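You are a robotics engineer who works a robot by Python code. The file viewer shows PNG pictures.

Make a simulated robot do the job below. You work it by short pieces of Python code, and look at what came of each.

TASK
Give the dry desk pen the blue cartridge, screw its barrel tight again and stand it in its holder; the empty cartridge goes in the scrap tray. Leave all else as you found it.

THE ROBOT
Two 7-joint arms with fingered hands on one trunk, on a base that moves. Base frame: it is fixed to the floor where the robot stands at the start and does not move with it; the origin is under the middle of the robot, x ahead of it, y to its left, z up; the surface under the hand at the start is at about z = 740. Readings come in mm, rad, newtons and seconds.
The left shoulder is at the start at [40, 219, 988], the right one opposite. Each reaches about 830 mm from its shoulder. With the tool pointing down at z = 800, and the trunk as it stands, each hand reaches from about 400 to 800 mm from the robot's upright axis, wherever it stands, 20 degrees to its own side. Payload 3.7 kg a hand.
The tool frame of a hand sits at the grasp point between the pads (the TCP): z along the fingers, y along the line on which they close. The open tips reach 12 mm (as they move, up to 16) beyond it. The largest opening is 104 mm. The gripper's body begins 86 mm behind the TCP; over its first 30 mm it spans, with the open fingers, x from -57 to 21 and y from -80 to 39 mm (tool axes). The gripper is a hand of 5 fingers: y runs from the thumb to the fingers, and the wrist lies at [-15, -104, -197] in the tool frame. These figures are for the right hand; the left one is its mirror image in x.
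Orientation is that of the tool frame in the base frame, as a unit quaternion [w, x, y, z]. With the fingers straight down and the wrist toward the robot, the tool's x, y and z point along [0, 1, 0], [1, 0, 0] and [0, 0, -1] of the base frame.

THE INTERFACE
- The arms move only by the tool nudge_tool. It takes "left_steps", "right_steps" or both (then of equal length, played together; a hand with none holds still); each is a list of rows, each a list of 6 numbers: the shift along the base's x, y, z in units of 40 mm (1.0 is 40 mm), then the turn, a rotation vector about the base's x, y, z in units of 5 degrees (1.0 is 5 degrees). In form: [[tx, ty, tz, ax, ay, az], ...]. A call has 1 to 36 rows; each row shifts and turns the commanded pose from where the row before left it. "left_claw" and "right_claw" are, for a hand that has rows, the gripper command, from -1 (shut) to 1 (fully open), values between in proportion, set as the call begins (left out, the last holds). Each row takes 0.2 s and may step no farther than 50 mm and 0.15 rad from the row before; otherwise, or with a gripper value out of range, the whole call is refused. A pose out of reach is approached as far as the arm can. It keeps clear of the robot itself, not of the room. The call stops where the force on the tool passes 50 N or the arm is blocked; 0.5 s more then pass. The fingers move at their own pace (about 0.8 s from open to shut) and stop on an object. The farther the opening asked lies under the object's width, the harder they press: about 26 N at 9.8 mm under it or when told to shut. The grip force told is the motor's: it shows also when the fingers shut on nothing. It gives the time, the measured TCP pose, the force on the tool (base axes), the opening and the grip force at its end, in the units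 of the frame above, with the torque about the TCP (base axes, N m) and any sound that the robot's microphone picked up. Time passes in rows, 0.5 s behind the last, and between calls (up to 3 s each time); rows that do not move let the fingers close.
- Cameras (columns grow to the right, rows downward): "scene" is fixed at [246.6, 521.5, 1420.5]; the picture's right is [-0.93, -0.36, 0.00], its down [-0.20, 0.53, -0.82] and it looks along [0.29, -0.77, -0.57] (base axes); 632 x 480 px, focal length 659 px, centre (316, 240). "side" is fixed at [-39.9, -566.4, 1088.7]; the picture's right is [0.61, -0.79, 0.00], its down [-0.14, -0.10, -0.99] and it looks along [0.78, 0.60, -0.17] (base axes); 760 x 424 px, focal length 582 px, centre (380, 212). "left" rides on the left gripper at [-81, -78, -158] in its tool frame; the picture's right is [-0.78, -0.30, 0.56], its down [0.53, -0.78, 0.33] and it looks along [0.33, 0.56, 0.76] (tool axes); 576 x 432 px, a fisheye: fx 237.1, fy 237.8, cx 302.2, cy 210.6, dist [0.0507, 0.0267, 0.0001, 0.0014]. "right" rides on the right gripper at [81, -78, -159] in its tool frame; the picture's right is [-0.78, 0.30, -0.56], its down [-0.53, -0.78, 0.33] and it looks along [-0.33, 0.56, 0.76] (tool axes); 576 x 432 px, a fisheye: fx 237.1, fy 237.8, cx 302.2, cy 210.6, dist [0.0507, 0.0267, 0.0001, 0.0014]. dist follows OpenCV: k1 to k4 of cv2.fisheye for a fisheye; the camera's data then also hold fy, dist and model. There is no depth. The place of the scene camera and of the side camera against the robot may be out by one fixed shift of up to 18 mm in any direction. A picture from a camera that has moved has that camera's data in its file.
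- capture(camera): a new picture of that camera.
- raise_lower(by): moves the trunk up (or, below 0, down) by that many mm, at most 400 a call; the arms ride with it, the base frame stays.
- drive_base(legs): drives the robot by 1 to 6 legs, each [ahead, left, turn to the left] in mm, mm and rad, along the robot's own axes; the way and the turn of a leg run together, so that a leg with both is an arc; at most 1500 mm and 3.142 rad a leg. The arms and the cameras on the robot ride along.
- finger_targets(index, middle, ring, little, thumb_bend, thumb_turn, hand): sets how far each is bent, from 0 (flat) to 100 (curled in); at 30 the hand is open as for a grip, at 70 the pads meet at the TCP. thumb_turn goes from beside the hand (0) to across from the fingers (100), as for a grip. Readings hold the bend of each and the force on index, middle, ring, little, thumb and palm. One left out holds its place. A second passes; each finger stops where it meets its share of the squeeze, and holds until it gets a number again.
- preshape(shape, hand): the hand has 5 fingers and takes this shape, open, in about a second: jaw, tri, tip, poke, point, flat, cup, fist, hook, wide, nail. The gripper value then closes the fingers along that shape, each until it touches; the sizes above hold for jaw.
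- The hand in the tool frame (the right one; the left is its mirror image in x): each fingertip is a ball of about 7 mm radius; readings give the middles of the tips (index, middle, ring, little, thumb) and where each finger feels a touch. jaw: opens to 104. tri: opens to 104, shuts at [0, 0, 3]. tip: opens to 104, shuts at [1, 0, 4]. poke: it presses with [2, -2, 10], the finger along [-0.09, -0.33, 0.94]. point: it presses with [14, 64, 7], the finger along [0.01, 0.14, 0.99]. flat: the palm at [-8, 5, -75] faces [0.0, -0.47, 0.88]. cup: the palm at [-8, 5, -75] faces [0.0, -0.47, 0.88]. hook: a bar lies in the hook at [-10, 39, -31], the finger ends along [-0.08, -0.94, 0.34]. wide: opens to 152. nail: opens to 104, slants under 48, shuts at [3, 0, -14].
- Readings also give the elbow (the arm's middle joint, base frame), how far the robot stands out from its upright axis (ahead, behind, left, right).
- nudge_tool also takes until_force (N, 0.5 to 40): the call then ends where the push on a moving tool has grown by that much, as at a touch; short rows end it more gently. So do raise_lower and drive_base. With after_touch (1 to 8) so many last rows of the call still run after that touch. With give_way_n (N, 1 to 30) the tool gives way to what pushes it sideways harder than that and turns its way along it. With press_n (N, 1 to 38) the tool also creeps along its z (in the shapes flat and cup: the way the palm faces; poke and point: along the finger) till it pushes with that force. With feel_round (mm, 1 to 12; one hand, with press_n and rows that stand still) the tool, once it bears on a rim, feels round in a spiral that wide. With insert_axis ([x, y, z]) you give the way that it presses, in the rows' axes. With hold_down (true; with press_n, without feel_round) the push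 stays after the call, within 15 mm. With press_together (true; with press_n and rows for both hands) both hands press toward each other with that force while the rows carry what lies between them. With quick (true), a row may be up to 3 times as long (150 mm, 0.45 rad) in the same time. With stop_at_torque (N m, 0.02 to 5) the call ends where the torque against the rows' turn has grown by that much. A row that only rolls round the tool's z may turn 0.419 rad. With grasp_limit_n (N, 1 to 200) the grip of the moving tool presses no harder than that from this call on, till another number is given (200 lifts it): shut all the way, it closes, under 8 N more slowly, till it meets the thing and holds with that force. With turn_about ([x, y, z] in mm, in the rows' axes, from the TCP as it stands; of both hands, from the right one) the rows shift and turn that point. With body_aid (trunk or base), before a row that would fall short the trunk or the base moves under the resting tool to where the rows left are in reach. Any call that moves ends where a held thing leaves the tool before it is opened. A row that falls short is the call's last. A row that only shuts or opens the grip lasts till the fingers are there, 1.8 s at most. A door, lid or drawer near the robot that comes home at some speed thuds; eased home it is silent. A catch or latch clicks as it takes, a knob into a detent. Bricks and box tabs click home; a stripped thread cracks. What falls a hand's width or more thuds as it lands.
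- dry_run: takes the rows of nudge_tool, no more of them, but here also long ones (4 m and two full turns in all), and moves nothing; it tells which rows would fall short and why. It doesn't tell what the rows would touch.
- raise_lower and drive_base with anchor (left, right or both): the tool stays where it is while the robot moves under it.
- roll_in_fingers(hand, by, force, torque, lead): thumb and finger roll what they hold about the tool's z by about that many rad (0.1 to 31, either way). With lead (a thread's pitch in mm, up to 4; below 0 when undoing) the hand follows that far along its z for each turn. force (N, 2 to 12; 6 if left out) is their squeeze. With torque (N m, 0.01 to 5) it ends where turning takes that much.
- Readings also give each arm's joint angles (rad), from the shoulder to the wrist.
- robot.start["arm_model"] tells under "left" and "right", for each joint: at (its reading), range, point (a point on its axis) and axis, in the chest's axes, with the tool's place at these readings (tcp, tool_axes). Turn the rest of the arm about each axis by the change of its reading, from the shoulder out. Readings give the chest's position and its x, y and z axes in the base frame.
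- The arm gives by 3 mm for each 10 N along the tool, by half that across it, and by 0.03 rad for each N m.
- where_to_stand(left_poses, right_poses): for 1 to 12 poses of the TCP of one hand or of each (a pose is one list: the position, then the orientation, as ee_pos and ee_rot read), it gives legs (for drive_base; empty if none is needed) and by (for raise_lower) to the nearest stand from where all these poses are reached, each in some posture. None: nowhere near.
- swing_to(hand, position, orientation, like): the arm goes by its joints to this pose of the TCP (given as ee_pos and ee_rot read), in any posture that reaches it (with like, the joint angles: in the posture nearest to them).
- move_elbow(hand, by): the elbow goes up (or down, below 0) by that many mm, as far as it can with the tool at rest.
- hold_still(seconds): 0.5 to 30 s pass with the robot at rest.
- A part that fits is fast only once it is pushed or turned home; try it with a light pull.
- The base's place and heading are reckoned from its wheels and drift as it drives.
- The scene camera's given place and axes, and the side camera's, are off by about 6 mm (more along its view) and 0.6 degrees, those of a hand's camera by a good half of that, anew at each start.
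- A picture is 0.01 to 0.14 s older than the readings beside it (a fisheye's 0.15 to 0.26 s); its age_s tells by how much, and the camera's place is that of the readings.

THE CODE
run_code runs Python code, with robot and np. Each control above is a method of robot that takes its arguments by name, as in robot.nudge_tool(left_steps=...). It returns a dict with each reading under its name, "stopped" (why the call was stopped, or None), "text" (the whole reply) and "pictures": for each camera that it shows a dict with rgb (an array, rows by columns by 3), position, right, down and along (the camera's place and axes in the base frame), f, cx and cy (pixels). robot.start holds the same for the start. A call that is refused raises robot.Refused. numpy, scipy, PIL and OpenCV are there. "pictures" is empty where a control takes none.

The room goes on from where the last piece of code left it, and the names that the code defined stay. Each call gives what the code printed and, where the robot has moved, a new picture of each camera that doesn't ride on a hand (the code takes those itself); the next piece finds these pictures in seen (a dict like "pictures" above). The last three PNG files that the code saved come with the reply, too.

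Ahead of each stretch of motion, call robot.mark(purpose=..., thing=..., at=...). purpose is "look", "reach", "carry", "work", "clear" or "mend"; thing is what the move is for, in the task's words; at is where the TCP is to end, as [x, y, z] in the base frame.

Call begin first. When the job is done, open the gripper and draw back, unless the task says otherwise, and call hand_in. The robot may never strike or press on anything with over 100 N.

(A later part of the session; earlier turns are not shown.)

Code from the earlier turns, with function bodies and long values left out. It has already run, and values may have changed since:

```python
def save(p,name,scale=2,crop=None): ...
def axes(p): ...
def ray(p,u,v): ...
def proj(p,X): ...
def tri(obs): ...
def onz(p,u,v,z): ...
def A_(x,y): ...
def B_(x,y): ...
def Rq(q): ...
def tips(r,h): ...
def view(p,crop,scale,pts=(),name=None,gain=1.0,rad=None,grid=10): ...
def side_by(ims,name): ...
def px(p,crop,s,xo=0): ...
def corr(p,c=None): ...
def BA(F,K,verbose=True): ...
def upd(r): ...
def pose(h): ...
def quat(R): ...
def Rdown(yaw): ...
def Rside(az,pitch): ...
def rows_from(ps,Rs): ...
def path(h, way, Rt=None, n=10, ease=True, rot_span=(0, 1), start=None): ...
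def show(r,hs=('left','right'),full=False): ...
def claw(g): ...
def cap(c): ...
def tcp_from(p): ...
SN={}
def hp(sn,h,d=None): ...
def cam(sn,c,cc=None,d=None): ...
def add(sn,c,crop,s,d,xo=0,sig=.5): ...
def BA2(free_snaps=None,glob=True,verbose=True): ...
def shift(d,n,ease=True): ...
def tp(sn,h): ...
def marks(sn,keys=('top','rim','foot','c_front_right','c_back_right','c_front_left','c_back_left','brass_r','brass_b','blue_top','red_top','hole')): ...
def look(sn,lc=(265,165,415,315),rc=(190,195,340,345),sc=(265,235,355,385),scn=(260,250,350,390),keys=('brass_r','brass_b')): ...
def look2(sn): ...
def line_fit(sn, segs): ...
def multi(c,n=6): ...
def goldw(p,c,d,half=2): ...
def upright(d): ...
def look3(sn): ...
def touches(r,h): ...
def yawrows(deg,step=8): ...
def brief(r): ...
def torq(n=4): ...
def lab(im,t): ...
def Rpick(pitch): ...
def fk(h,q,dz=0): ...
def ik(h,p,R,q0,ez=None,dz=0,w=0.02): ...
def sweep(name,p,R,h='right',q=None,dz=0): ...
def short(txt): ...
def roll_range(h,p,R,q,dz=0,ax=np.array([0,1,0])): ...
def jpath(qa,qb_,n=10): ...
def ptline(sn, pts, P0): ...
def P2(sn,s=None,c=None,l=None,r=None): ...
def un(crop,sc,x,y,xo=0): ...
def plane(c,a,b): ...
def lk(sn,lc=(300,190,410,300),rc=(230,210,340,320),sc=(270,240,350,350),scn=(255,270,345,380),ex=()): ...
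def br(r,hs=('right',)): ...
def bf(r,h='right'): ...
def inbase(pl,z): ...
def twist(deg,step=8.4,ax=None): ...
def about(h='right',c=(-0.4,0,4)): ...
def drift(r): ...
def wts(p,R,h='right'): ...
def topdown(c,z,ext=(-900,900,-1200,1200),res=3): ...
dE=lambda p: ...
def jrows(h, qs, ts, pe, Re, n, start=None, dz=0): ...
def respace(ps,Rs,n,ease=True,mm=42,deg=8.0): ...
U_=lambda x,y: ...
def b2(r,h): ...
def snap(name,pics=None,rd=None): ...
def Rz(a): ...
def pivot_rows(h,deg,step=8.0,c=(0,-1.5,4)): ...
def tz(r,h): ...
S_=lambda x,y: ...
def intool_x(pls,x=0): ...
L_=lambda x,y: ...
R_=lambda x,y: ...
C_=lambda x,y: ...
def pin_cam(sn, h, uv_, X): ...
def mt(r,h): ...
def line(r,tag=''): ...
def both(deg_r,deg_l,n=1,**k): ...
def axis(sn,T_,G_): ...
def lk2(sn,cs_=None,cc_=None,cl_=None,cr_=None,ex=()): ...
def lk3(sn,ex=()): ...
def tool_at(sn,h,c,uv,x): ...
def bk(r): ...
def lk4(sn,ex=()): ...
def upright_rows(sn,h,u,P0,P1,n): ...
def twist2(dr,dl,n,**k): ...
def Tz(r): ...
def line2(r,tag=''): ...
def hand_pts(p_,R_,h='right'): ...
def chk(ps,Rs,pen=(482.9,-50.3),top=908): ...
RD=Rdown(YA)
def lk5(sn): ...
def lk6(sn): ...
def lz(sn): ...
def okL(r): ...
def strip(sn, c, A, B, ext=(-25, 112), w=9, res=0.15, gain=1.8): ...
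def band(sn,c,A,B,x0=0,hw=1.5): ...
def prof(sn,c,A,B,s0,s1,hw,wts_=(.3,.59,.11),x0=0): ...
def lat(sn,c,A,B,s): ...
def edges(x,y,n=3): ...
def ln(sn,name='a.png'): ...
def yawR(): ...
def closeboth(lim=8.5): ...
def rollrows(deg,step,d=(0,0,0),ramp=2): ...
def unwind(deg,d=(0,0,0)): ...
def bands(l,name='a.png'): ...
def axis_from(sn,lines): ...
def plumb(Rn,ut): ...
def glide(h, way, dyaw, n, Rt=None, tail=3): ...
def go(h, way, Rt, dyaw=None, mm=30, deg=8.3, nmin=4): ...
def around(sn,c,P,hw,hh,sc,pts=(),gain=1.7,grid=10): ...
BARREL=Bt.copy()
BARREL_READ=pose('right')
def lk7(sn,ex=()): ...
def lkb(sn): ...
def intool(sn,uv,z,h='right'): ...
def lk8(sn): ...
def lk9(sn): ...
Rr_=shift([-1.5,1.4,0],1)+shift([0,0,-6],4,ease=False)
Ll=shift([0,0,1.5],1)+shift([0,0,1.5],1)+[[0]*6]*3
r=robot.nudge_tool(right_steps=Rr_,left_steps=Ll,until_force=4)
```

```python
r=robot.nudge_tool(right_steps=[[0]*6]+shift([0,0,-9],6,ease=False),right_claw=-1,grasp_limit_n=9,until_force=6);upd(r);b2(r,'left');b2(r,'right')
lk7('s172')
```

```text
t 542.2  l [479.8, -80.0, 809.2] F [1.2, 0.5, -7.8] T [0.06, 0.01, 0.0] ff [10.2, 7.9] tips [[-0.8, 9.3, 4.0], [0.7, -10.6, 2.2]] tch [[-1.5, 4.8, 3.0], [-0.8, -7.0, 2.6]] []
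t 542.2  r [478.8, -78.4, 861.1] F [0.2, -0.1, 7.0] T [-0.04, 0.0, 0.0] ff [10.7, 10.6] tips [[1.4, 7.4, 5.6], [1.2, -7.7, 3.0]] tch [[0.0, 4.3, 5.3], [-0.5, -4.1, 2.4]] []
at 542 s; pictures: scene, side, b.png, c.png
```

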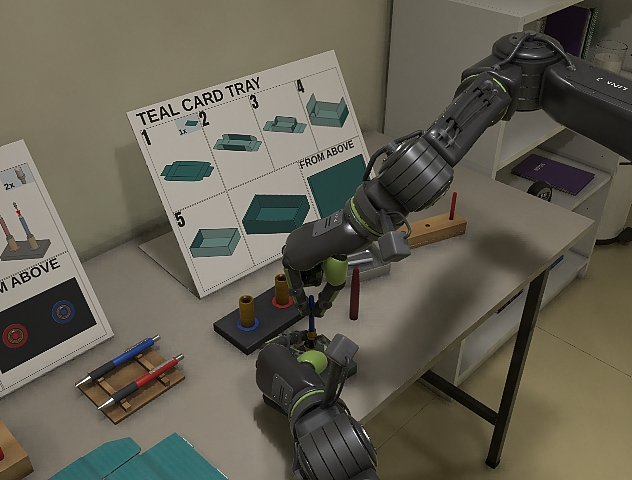

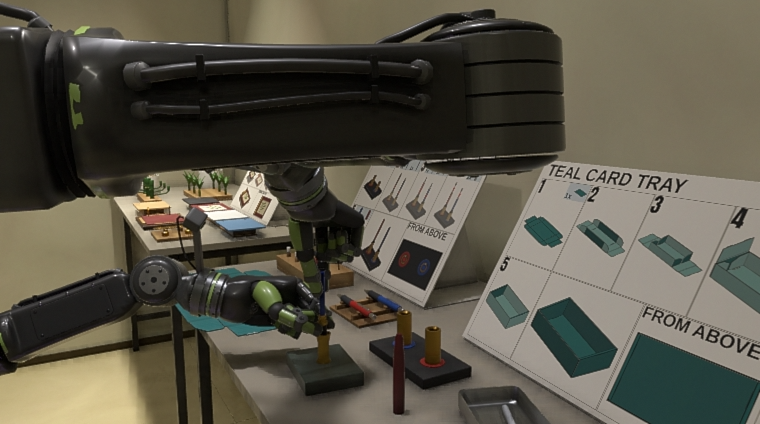

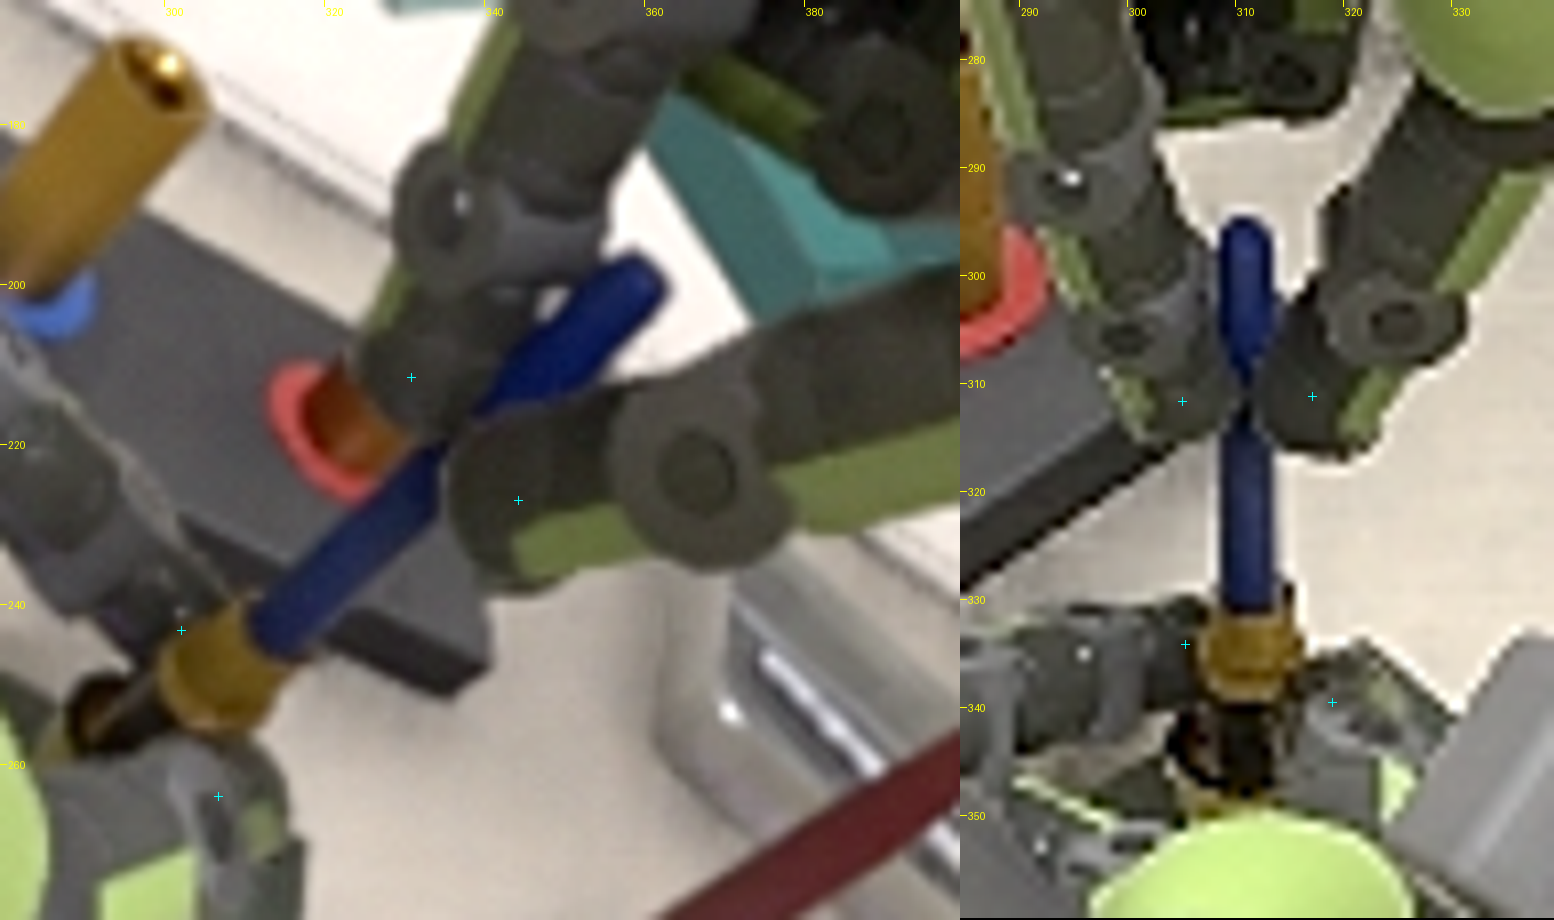

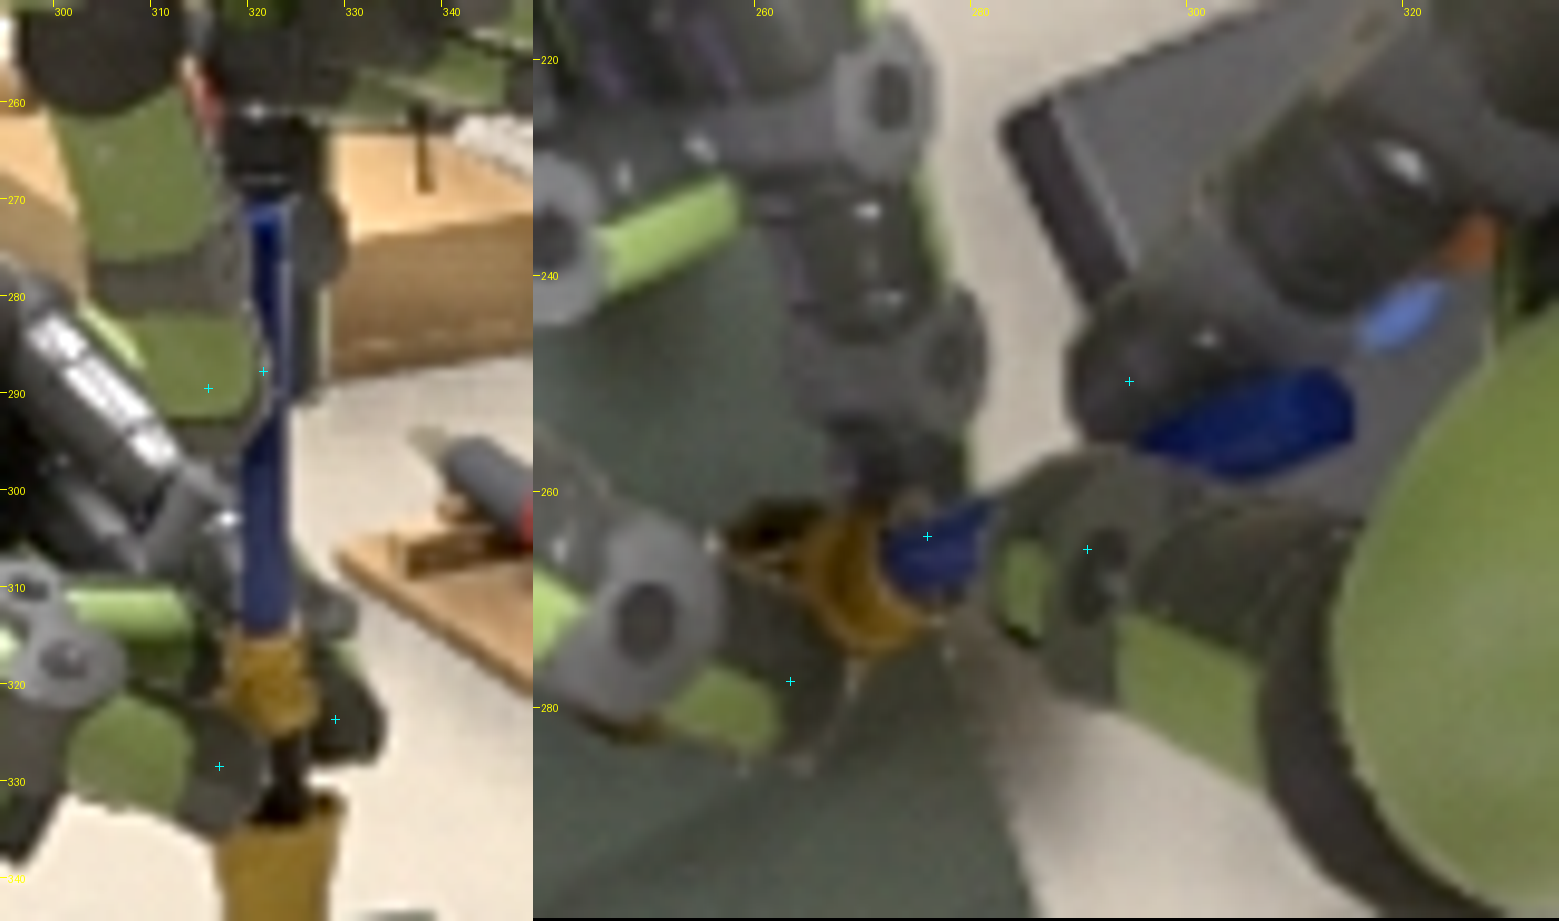

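```python
r=robot.nudge_tool(right_steps=[[0]*6]+shift([0,0,-6],4,ease=False),left_steps=[[0]*6]+shift([0,0,3],2,ease=False)+[[0]*6]*2,right_claw=-1,left_claw=-1,grasp_limit_n=12,until_force=8);upd(r);b2(r,'left');b2(r,'right')
lk7('s173')
```

```text
t 543.7  l [480.4, -79.5, 813.0] F [0.8, -3.1, -0.2] T [-0.03, -0.01, 0.02] ff [11.7, 11.0] tips [[-0.8, 9.3, 4.0], [-1.4, -10.6, 1.9]] tch [[-0.6, 4.8, 4.4], [-1.5, -6.2, 3.6]] ['heard: snap']
t 543.7  r [477.7, -81.8, 851.4] F [-0.4, 0.7, 0.5] T [0.0, -0.05, -0.03] ff [0.0, 0.1] tips [[1.7, 0.9, 2.2], [-1.4, -7.0, 3.8]] tch [[-9.9, 7.0, -30.1]] ['heard: snap']
at 544 s; pictures: scene, side, b.png, c.png
```

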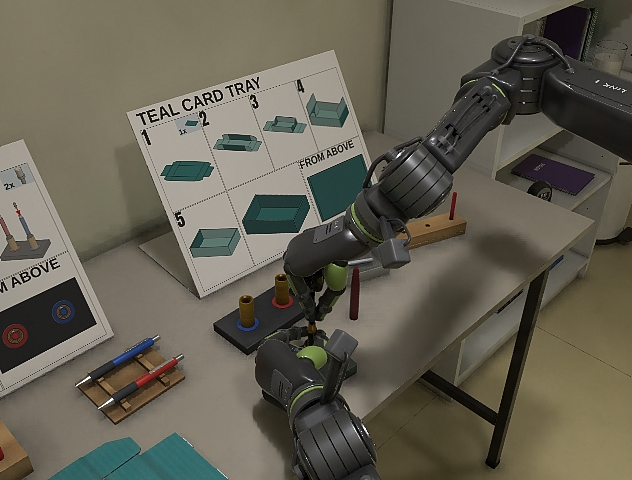

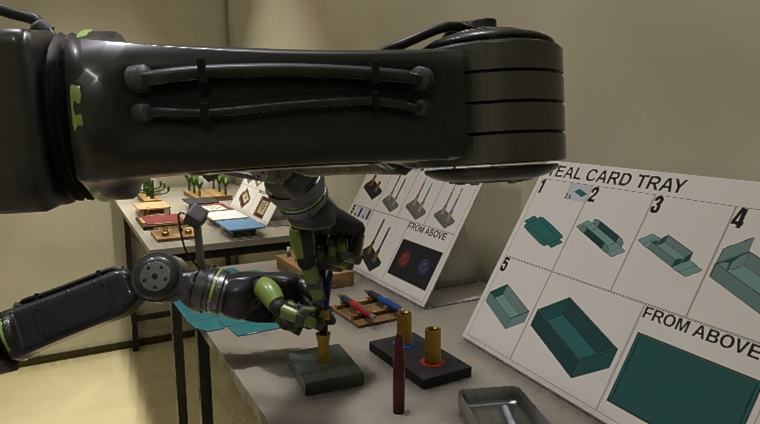

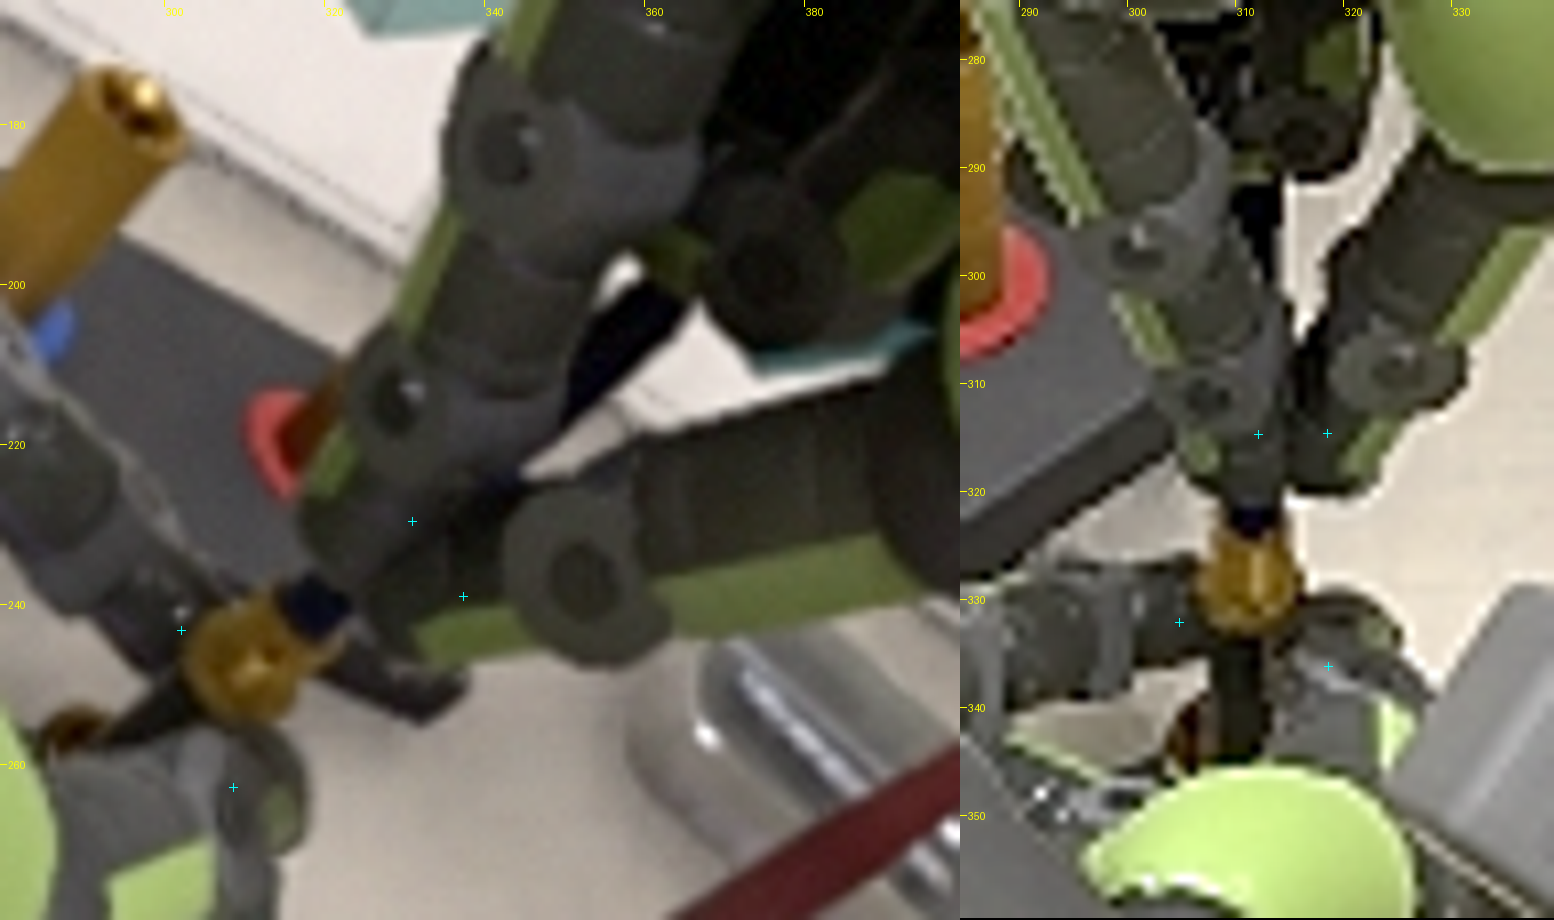

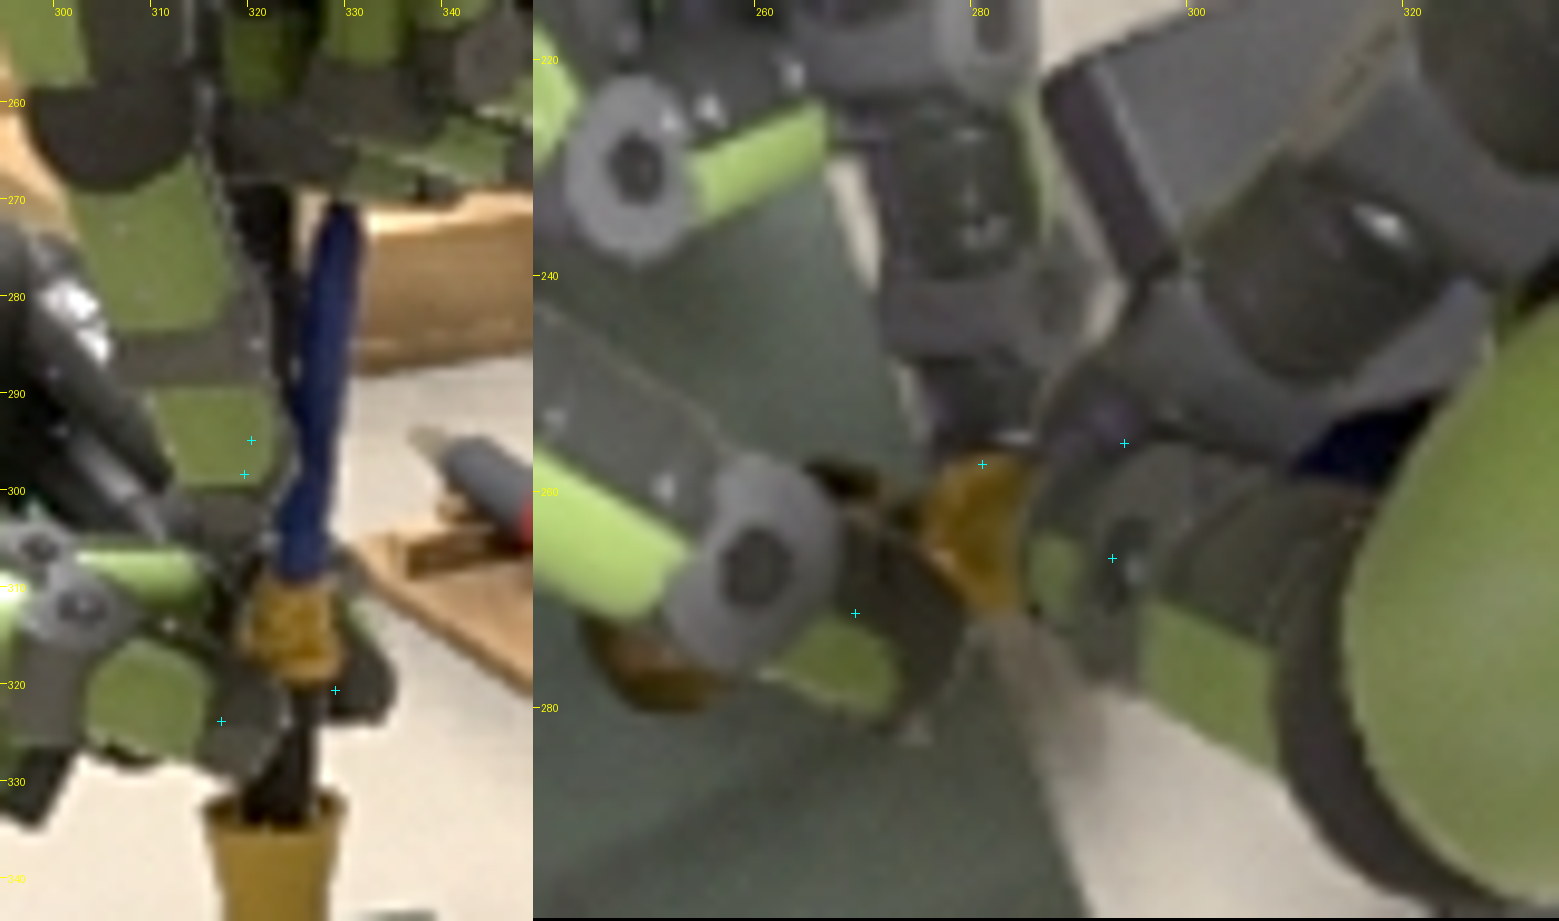

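```python
robot.mark(purpose='clear',thing='blue cartridge',at=[477,-78,905])
Rr_=shift([-0.5,2.5,14],2)+shift([0,2,42],3)
r=robot.nudge_tool(right_steps=Rr_,left_steps=[[0]*6]*5,left_claw=-1,grasp_limit_n=8);upd(r);b2(r,'left');b2(r,'right')
lk7('s174')
```

```text
t 545.4  l [481.8, -79.3, 813.2] F [-1.1, -0.7, -1.6] T [0.01, 0.01, -0.01] ff [7.2, 7.5] tips [[-0.8, 9.3, 4.0], [-0.1, -11.9, 2.5]] tch [[-1.0, 4.0, 4.2], [-1.0, -7.0, 3.2]] []
t 545.4  r [477.8, -75.8, 906.2] F [0.0, 0.0, 0.5] T [-0.01, 0.02, 0.02] ff [0.0, 0.1] tips [[3.4, 4.0, 4.3], [-1.3, -4.2, 3.1]] tch [] []
at 545 s; pictures: scene, side, b.png, c.png
```

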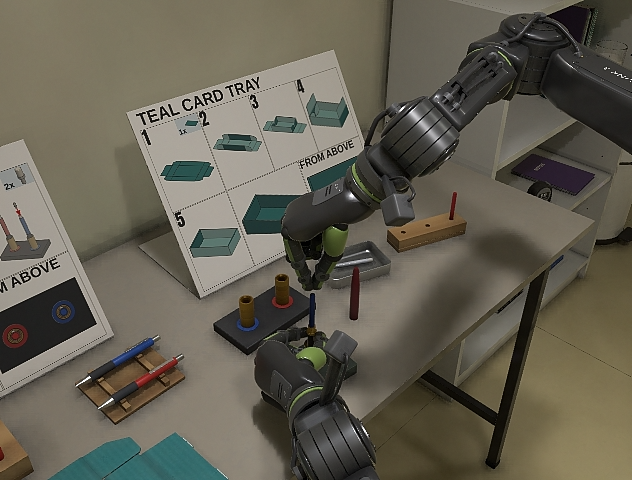

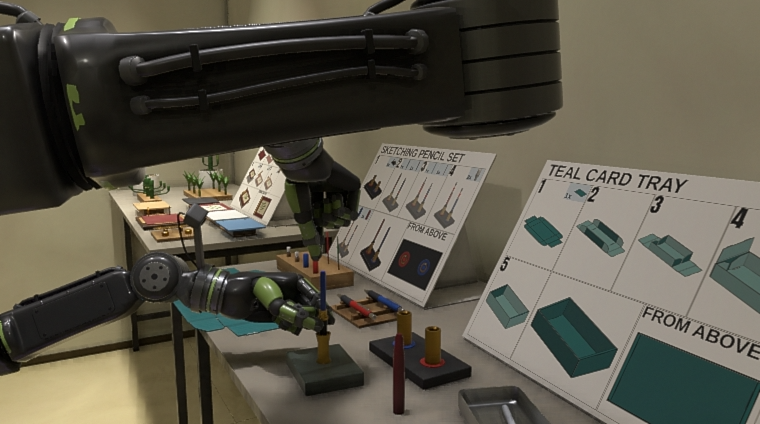

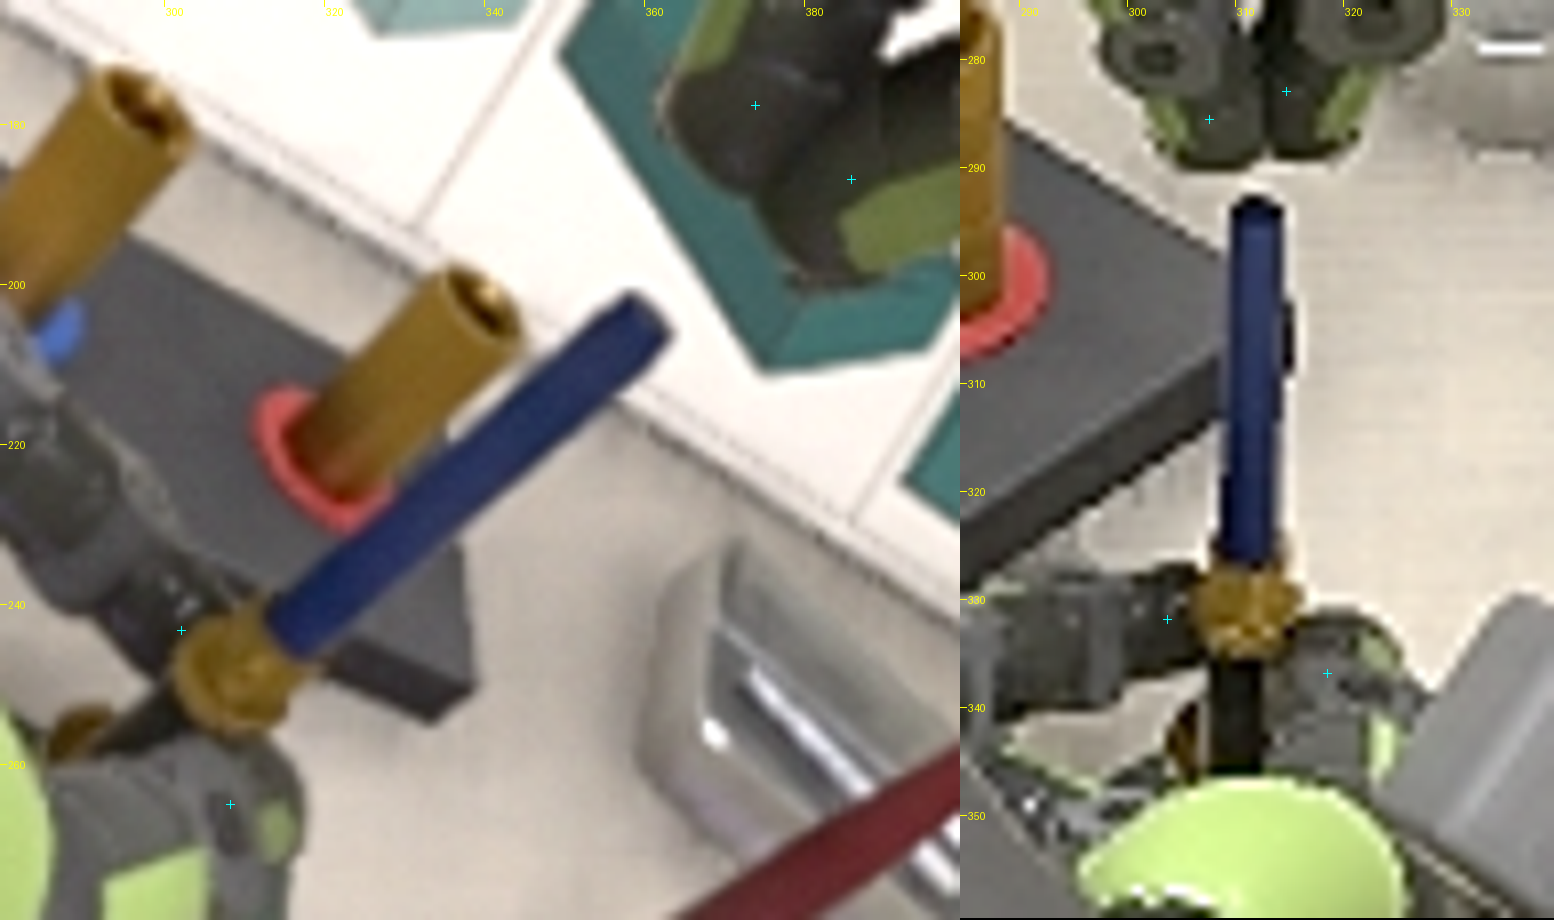

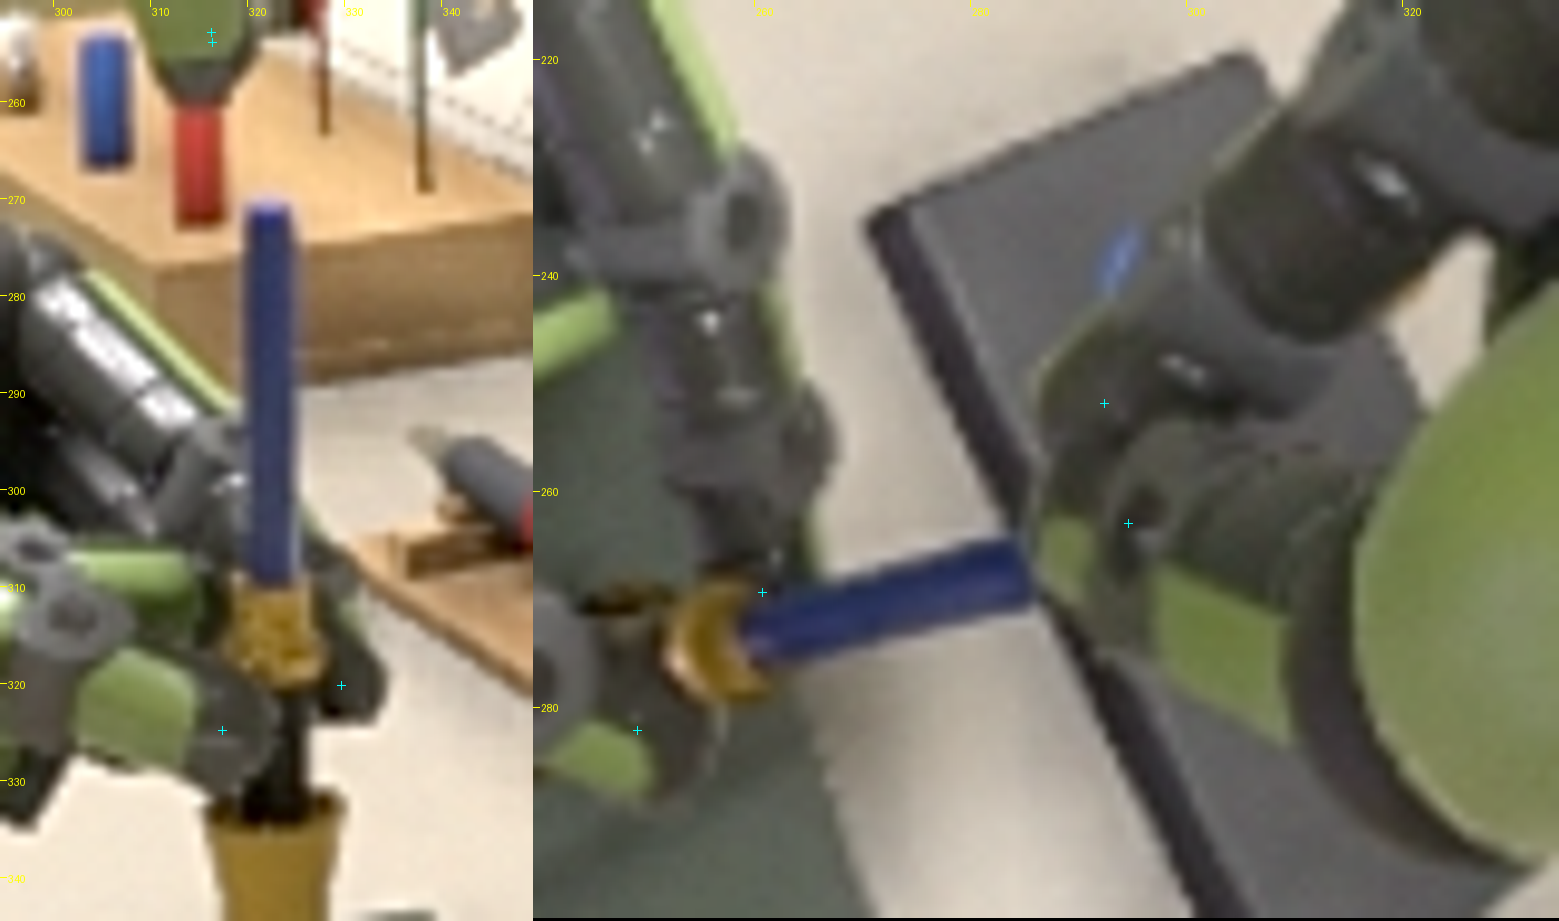

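```python
for k,s in SN.items():
    p,Rr0=s['pose']['right']
    if np.linalg.norm(p[:2]-[462.6,-213.4])<12 and p[2]<900: print(k,p,(Rr0*Rdown(15).inv()).as_rotvec(degrees=True).round(1))
print((RD*Rdown(15).inv()).as_rotvec(degrees=True), BARREL, BARREL_READ)
print([k for k in SN][-60:])
```

```text
s140 [ 461.3 -212.6  814.6] [-0.6 -2.7  0.1]
s141 [ 462.6 -213.4  801.3] [ 0.5 -3.9 -0. ]
s142 [ 463.7 -212.9  801.7] [ 0.5 -3.9 -0. ]
[0. 0. 0.] [ 464.1 -214.   834.6] (array([ 463.7, -212.9,  801.7]), Rotation.from_matrix(array([[-0.25774067,  0.96387187,  0.0672367 ],
                            [ 0.96617383,  0.25774067,  0.00882422],
                            [-0.00882422,  0.0672367 , -0.99769803]])))
['s115', 's116', 's117', 's118', 's119', 's120', 's121', 's122', 's123', 's124', 's125', 's126', 's127', 's128', 's129', 's130', 's131', 's132', 's133', 's134', 's135', 's136', 's137', 's138', 's139', 's140', 's141', 's142', 's143', 's144', 's145', 's146', 's147', 's148', 's149', 's150', 's151', 's152', 's153', 's154', 's155', 's156', 's157', 's158', 's159', 's160', 's161', 's162', 's163', 's164', 's165', 's166', 's167', 's168', 's169', 's170', 's171', 's172', 's173', 's174']
at 545 s; pictures: none, as the robot has not moved
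```

```python
RB=BARREL_READ[1]
robot.mark(purpose='reach',thing='barrel',at=[463,-213.2,801.5])
rows=go('right',[[472,-130,906],[463,-213.2,872]],RB,mm=35);n=len(rows);print(n)
Ll=shift([-0.5,0,-6],4)+[[0]*6]*(n-4)
r=robot.nudge_tool(right_steps=rows,left_steps=Ll,right_claw=0.2);upd(r);b2(r,'left')
r=robot.preshape(shape='tri',hand='right');upd(r);b2(r,'right')
lk7('s175')
sn='s175';m=[BARREL,BARREL-[0,0,94.6]]+list(tp(sn,'right')[[0,1,4]])
side_by([around(sn,'side',BARREL-[0,0,25],45,70,6.5,m),around(sn,'scene',BARREL-[0,0,25],50,55,8.2,m)],'a.png')
```

```text
8
t 547.7  l [480.2, -78.3, 807.7] F [0.5, 0.1, -0.3] T [0.03, 0.01, 0.02] ff [7.5, 7.6] tips [[-0.8, 9.3, 4.0], [-0.1, -12.3, 0.9]] tch [[-1.0, 4.1, 4.0], [0.0, -6.3, 2.5]] []
t 548.6  r [462.8, -215.4, 872.6] F [0.8, -0.6, -0.1] T [0.0, -0.02, 0.0] ff [0.1, 0.1] tips [[9.2, 57.9, 3.7], [-0.7, -58.7, 2.4]] tch [] []
at 549 s; pictures: scene, side, b.png, c.png, a.png
```

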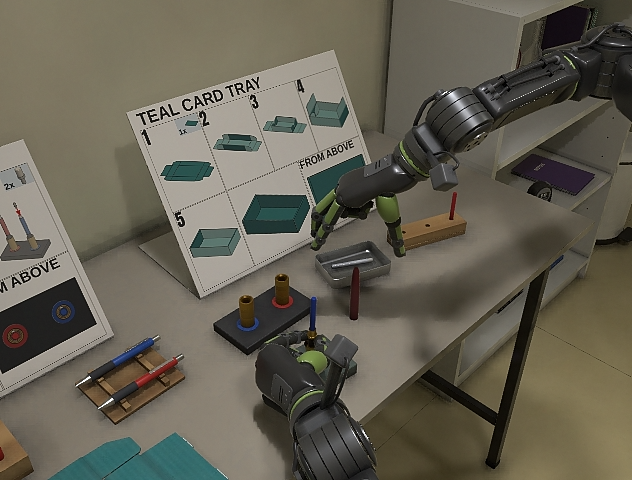

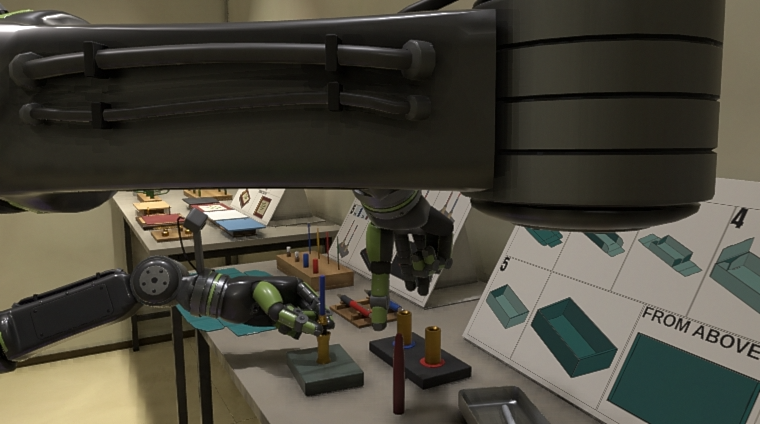

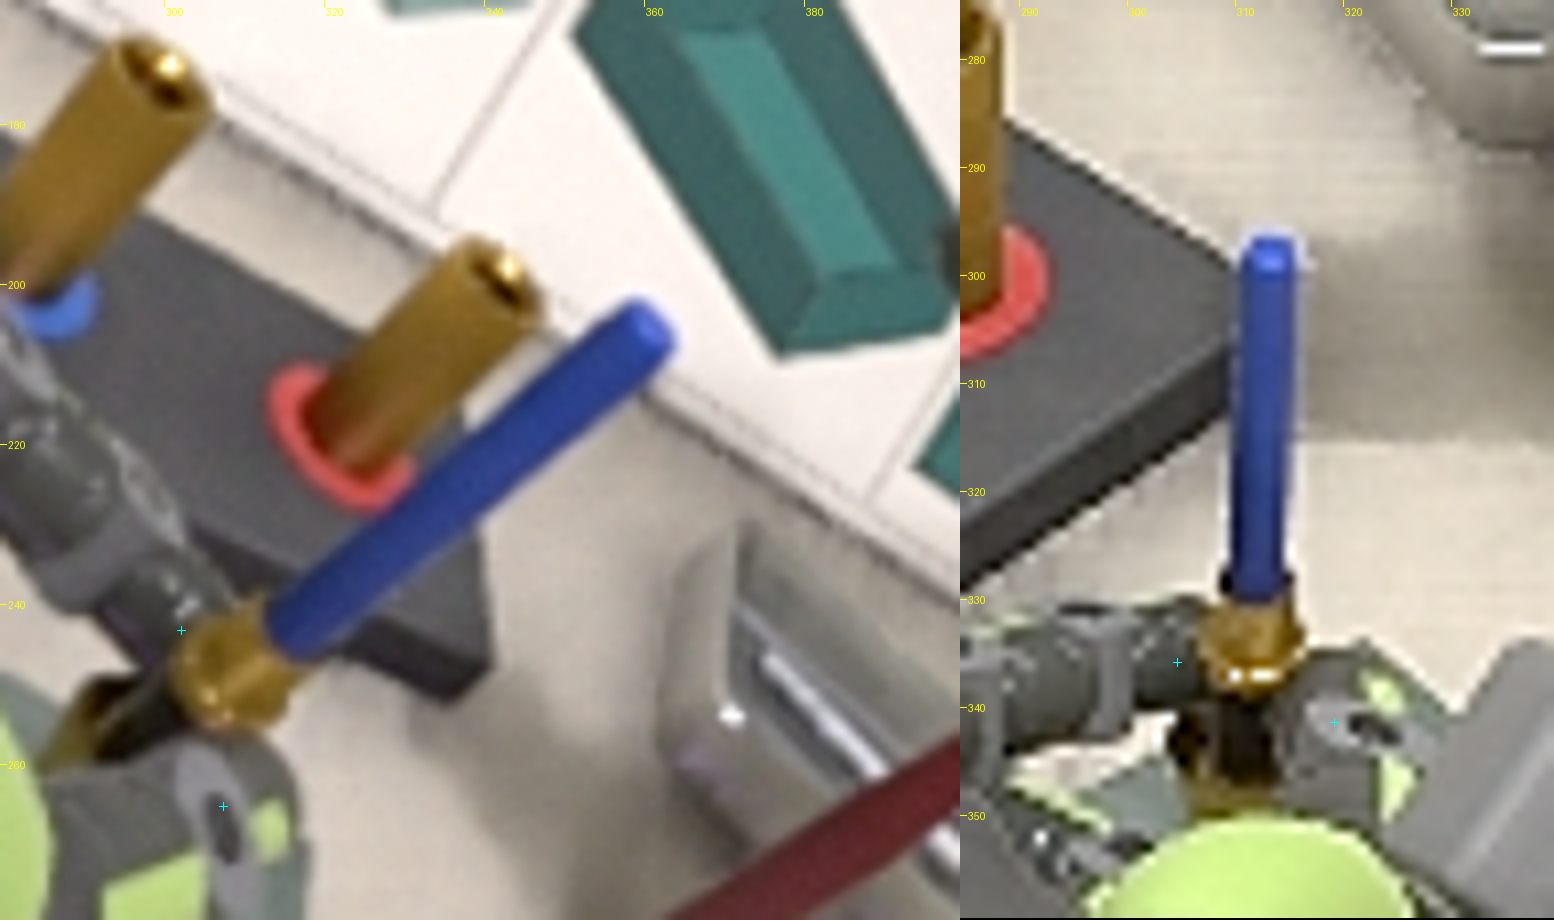

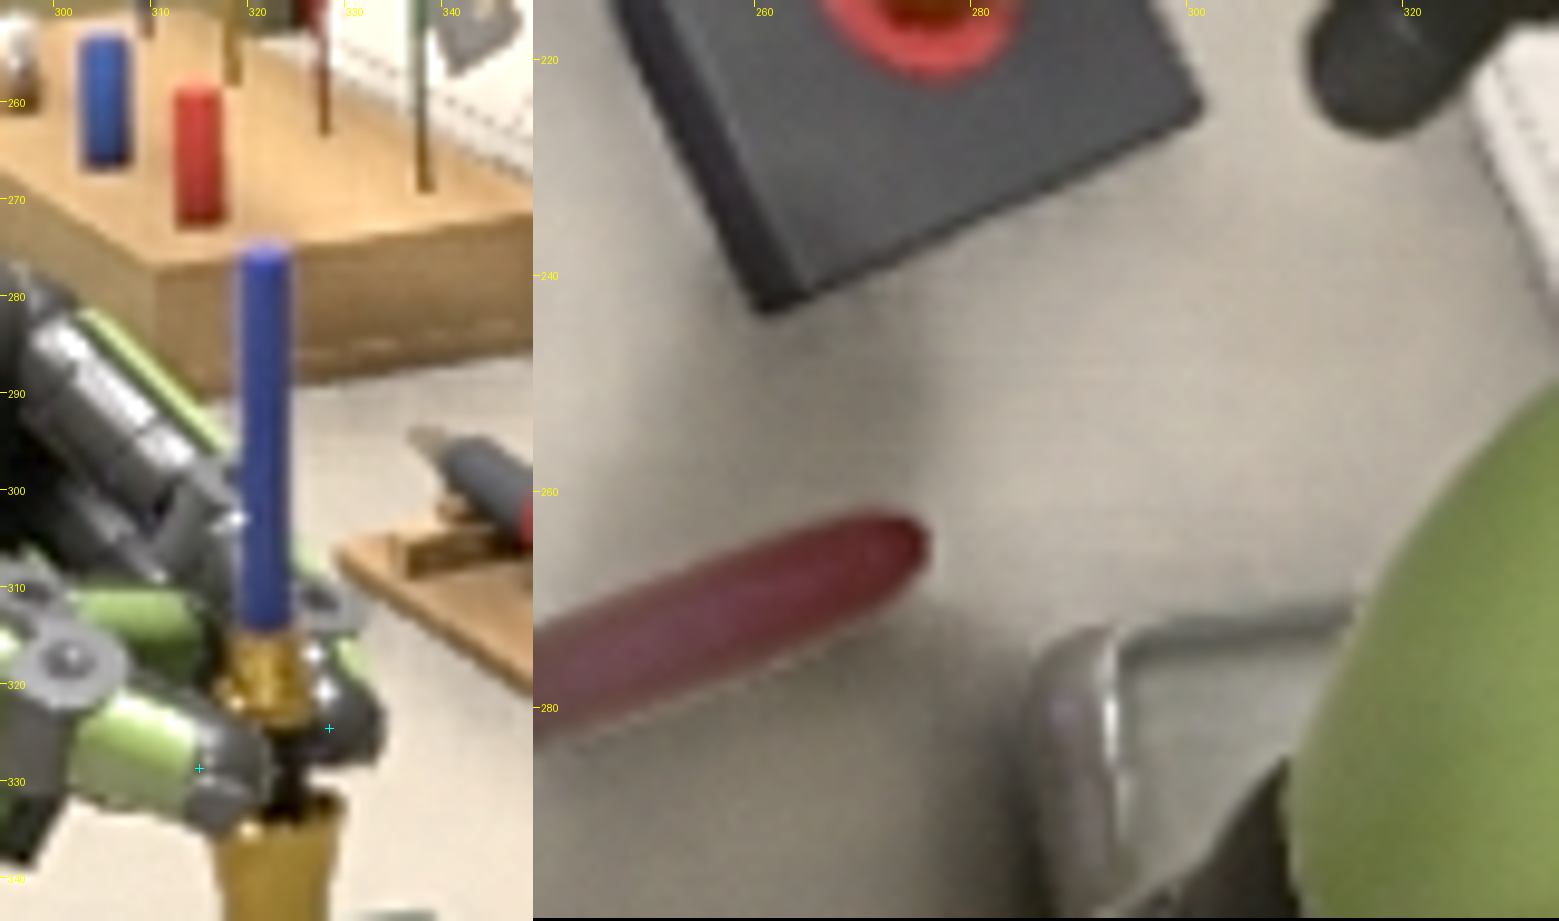

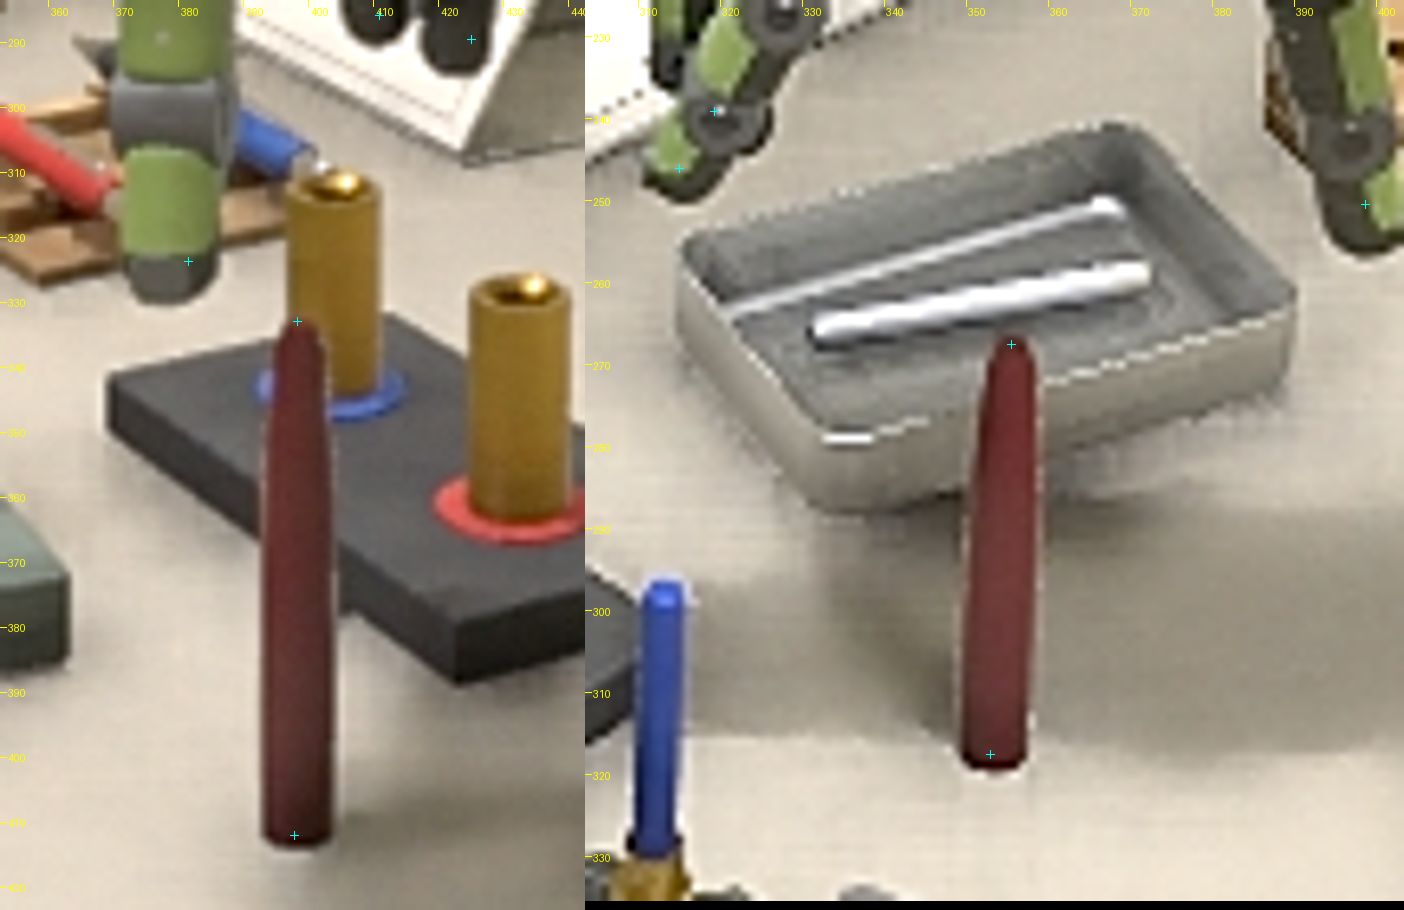

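```python
rows=shift([0.3,0.5,-70.5],8)
r=robot.nudge_tool(right_steps=rows,left_steps=[[0]*6]*8,right_claw=claw(30),left_claw=claw(16));upd(r);br(r,('right',))
def lkB(sn,ref='s142'):
    snap(sn);ims=[]
    for s_ in (sn,ref):
        m=[BARREL,BARREL-[0,0,94.6]]+list(tp(s_,'right')[[0,1,4]])
        ims.append([around(s_,'scene',BARREL-[0,0,35],28,42,10,m),view(cam(s_,'right'),(250,205,345,305),8.4,m,gain=1.7)])
    side_by(ims[0],'a.png');side_by(ims[1],'b.png')
lkB('s176')
```

```text
t 550.7 
   r [464.0, -214.4, 802.6] F [-0.2, 0.4, 0.8] T [-0.01, -0.01, -0.02] ff [0.0, 0.0, 0.0] tips [[9.2, 19.9, 3.9], [-8.5, 21.4, 3.3], [0.5, -18.0, 1.9]] tch []
at 551 s; pictures: scene, side, a.png, b.png
```

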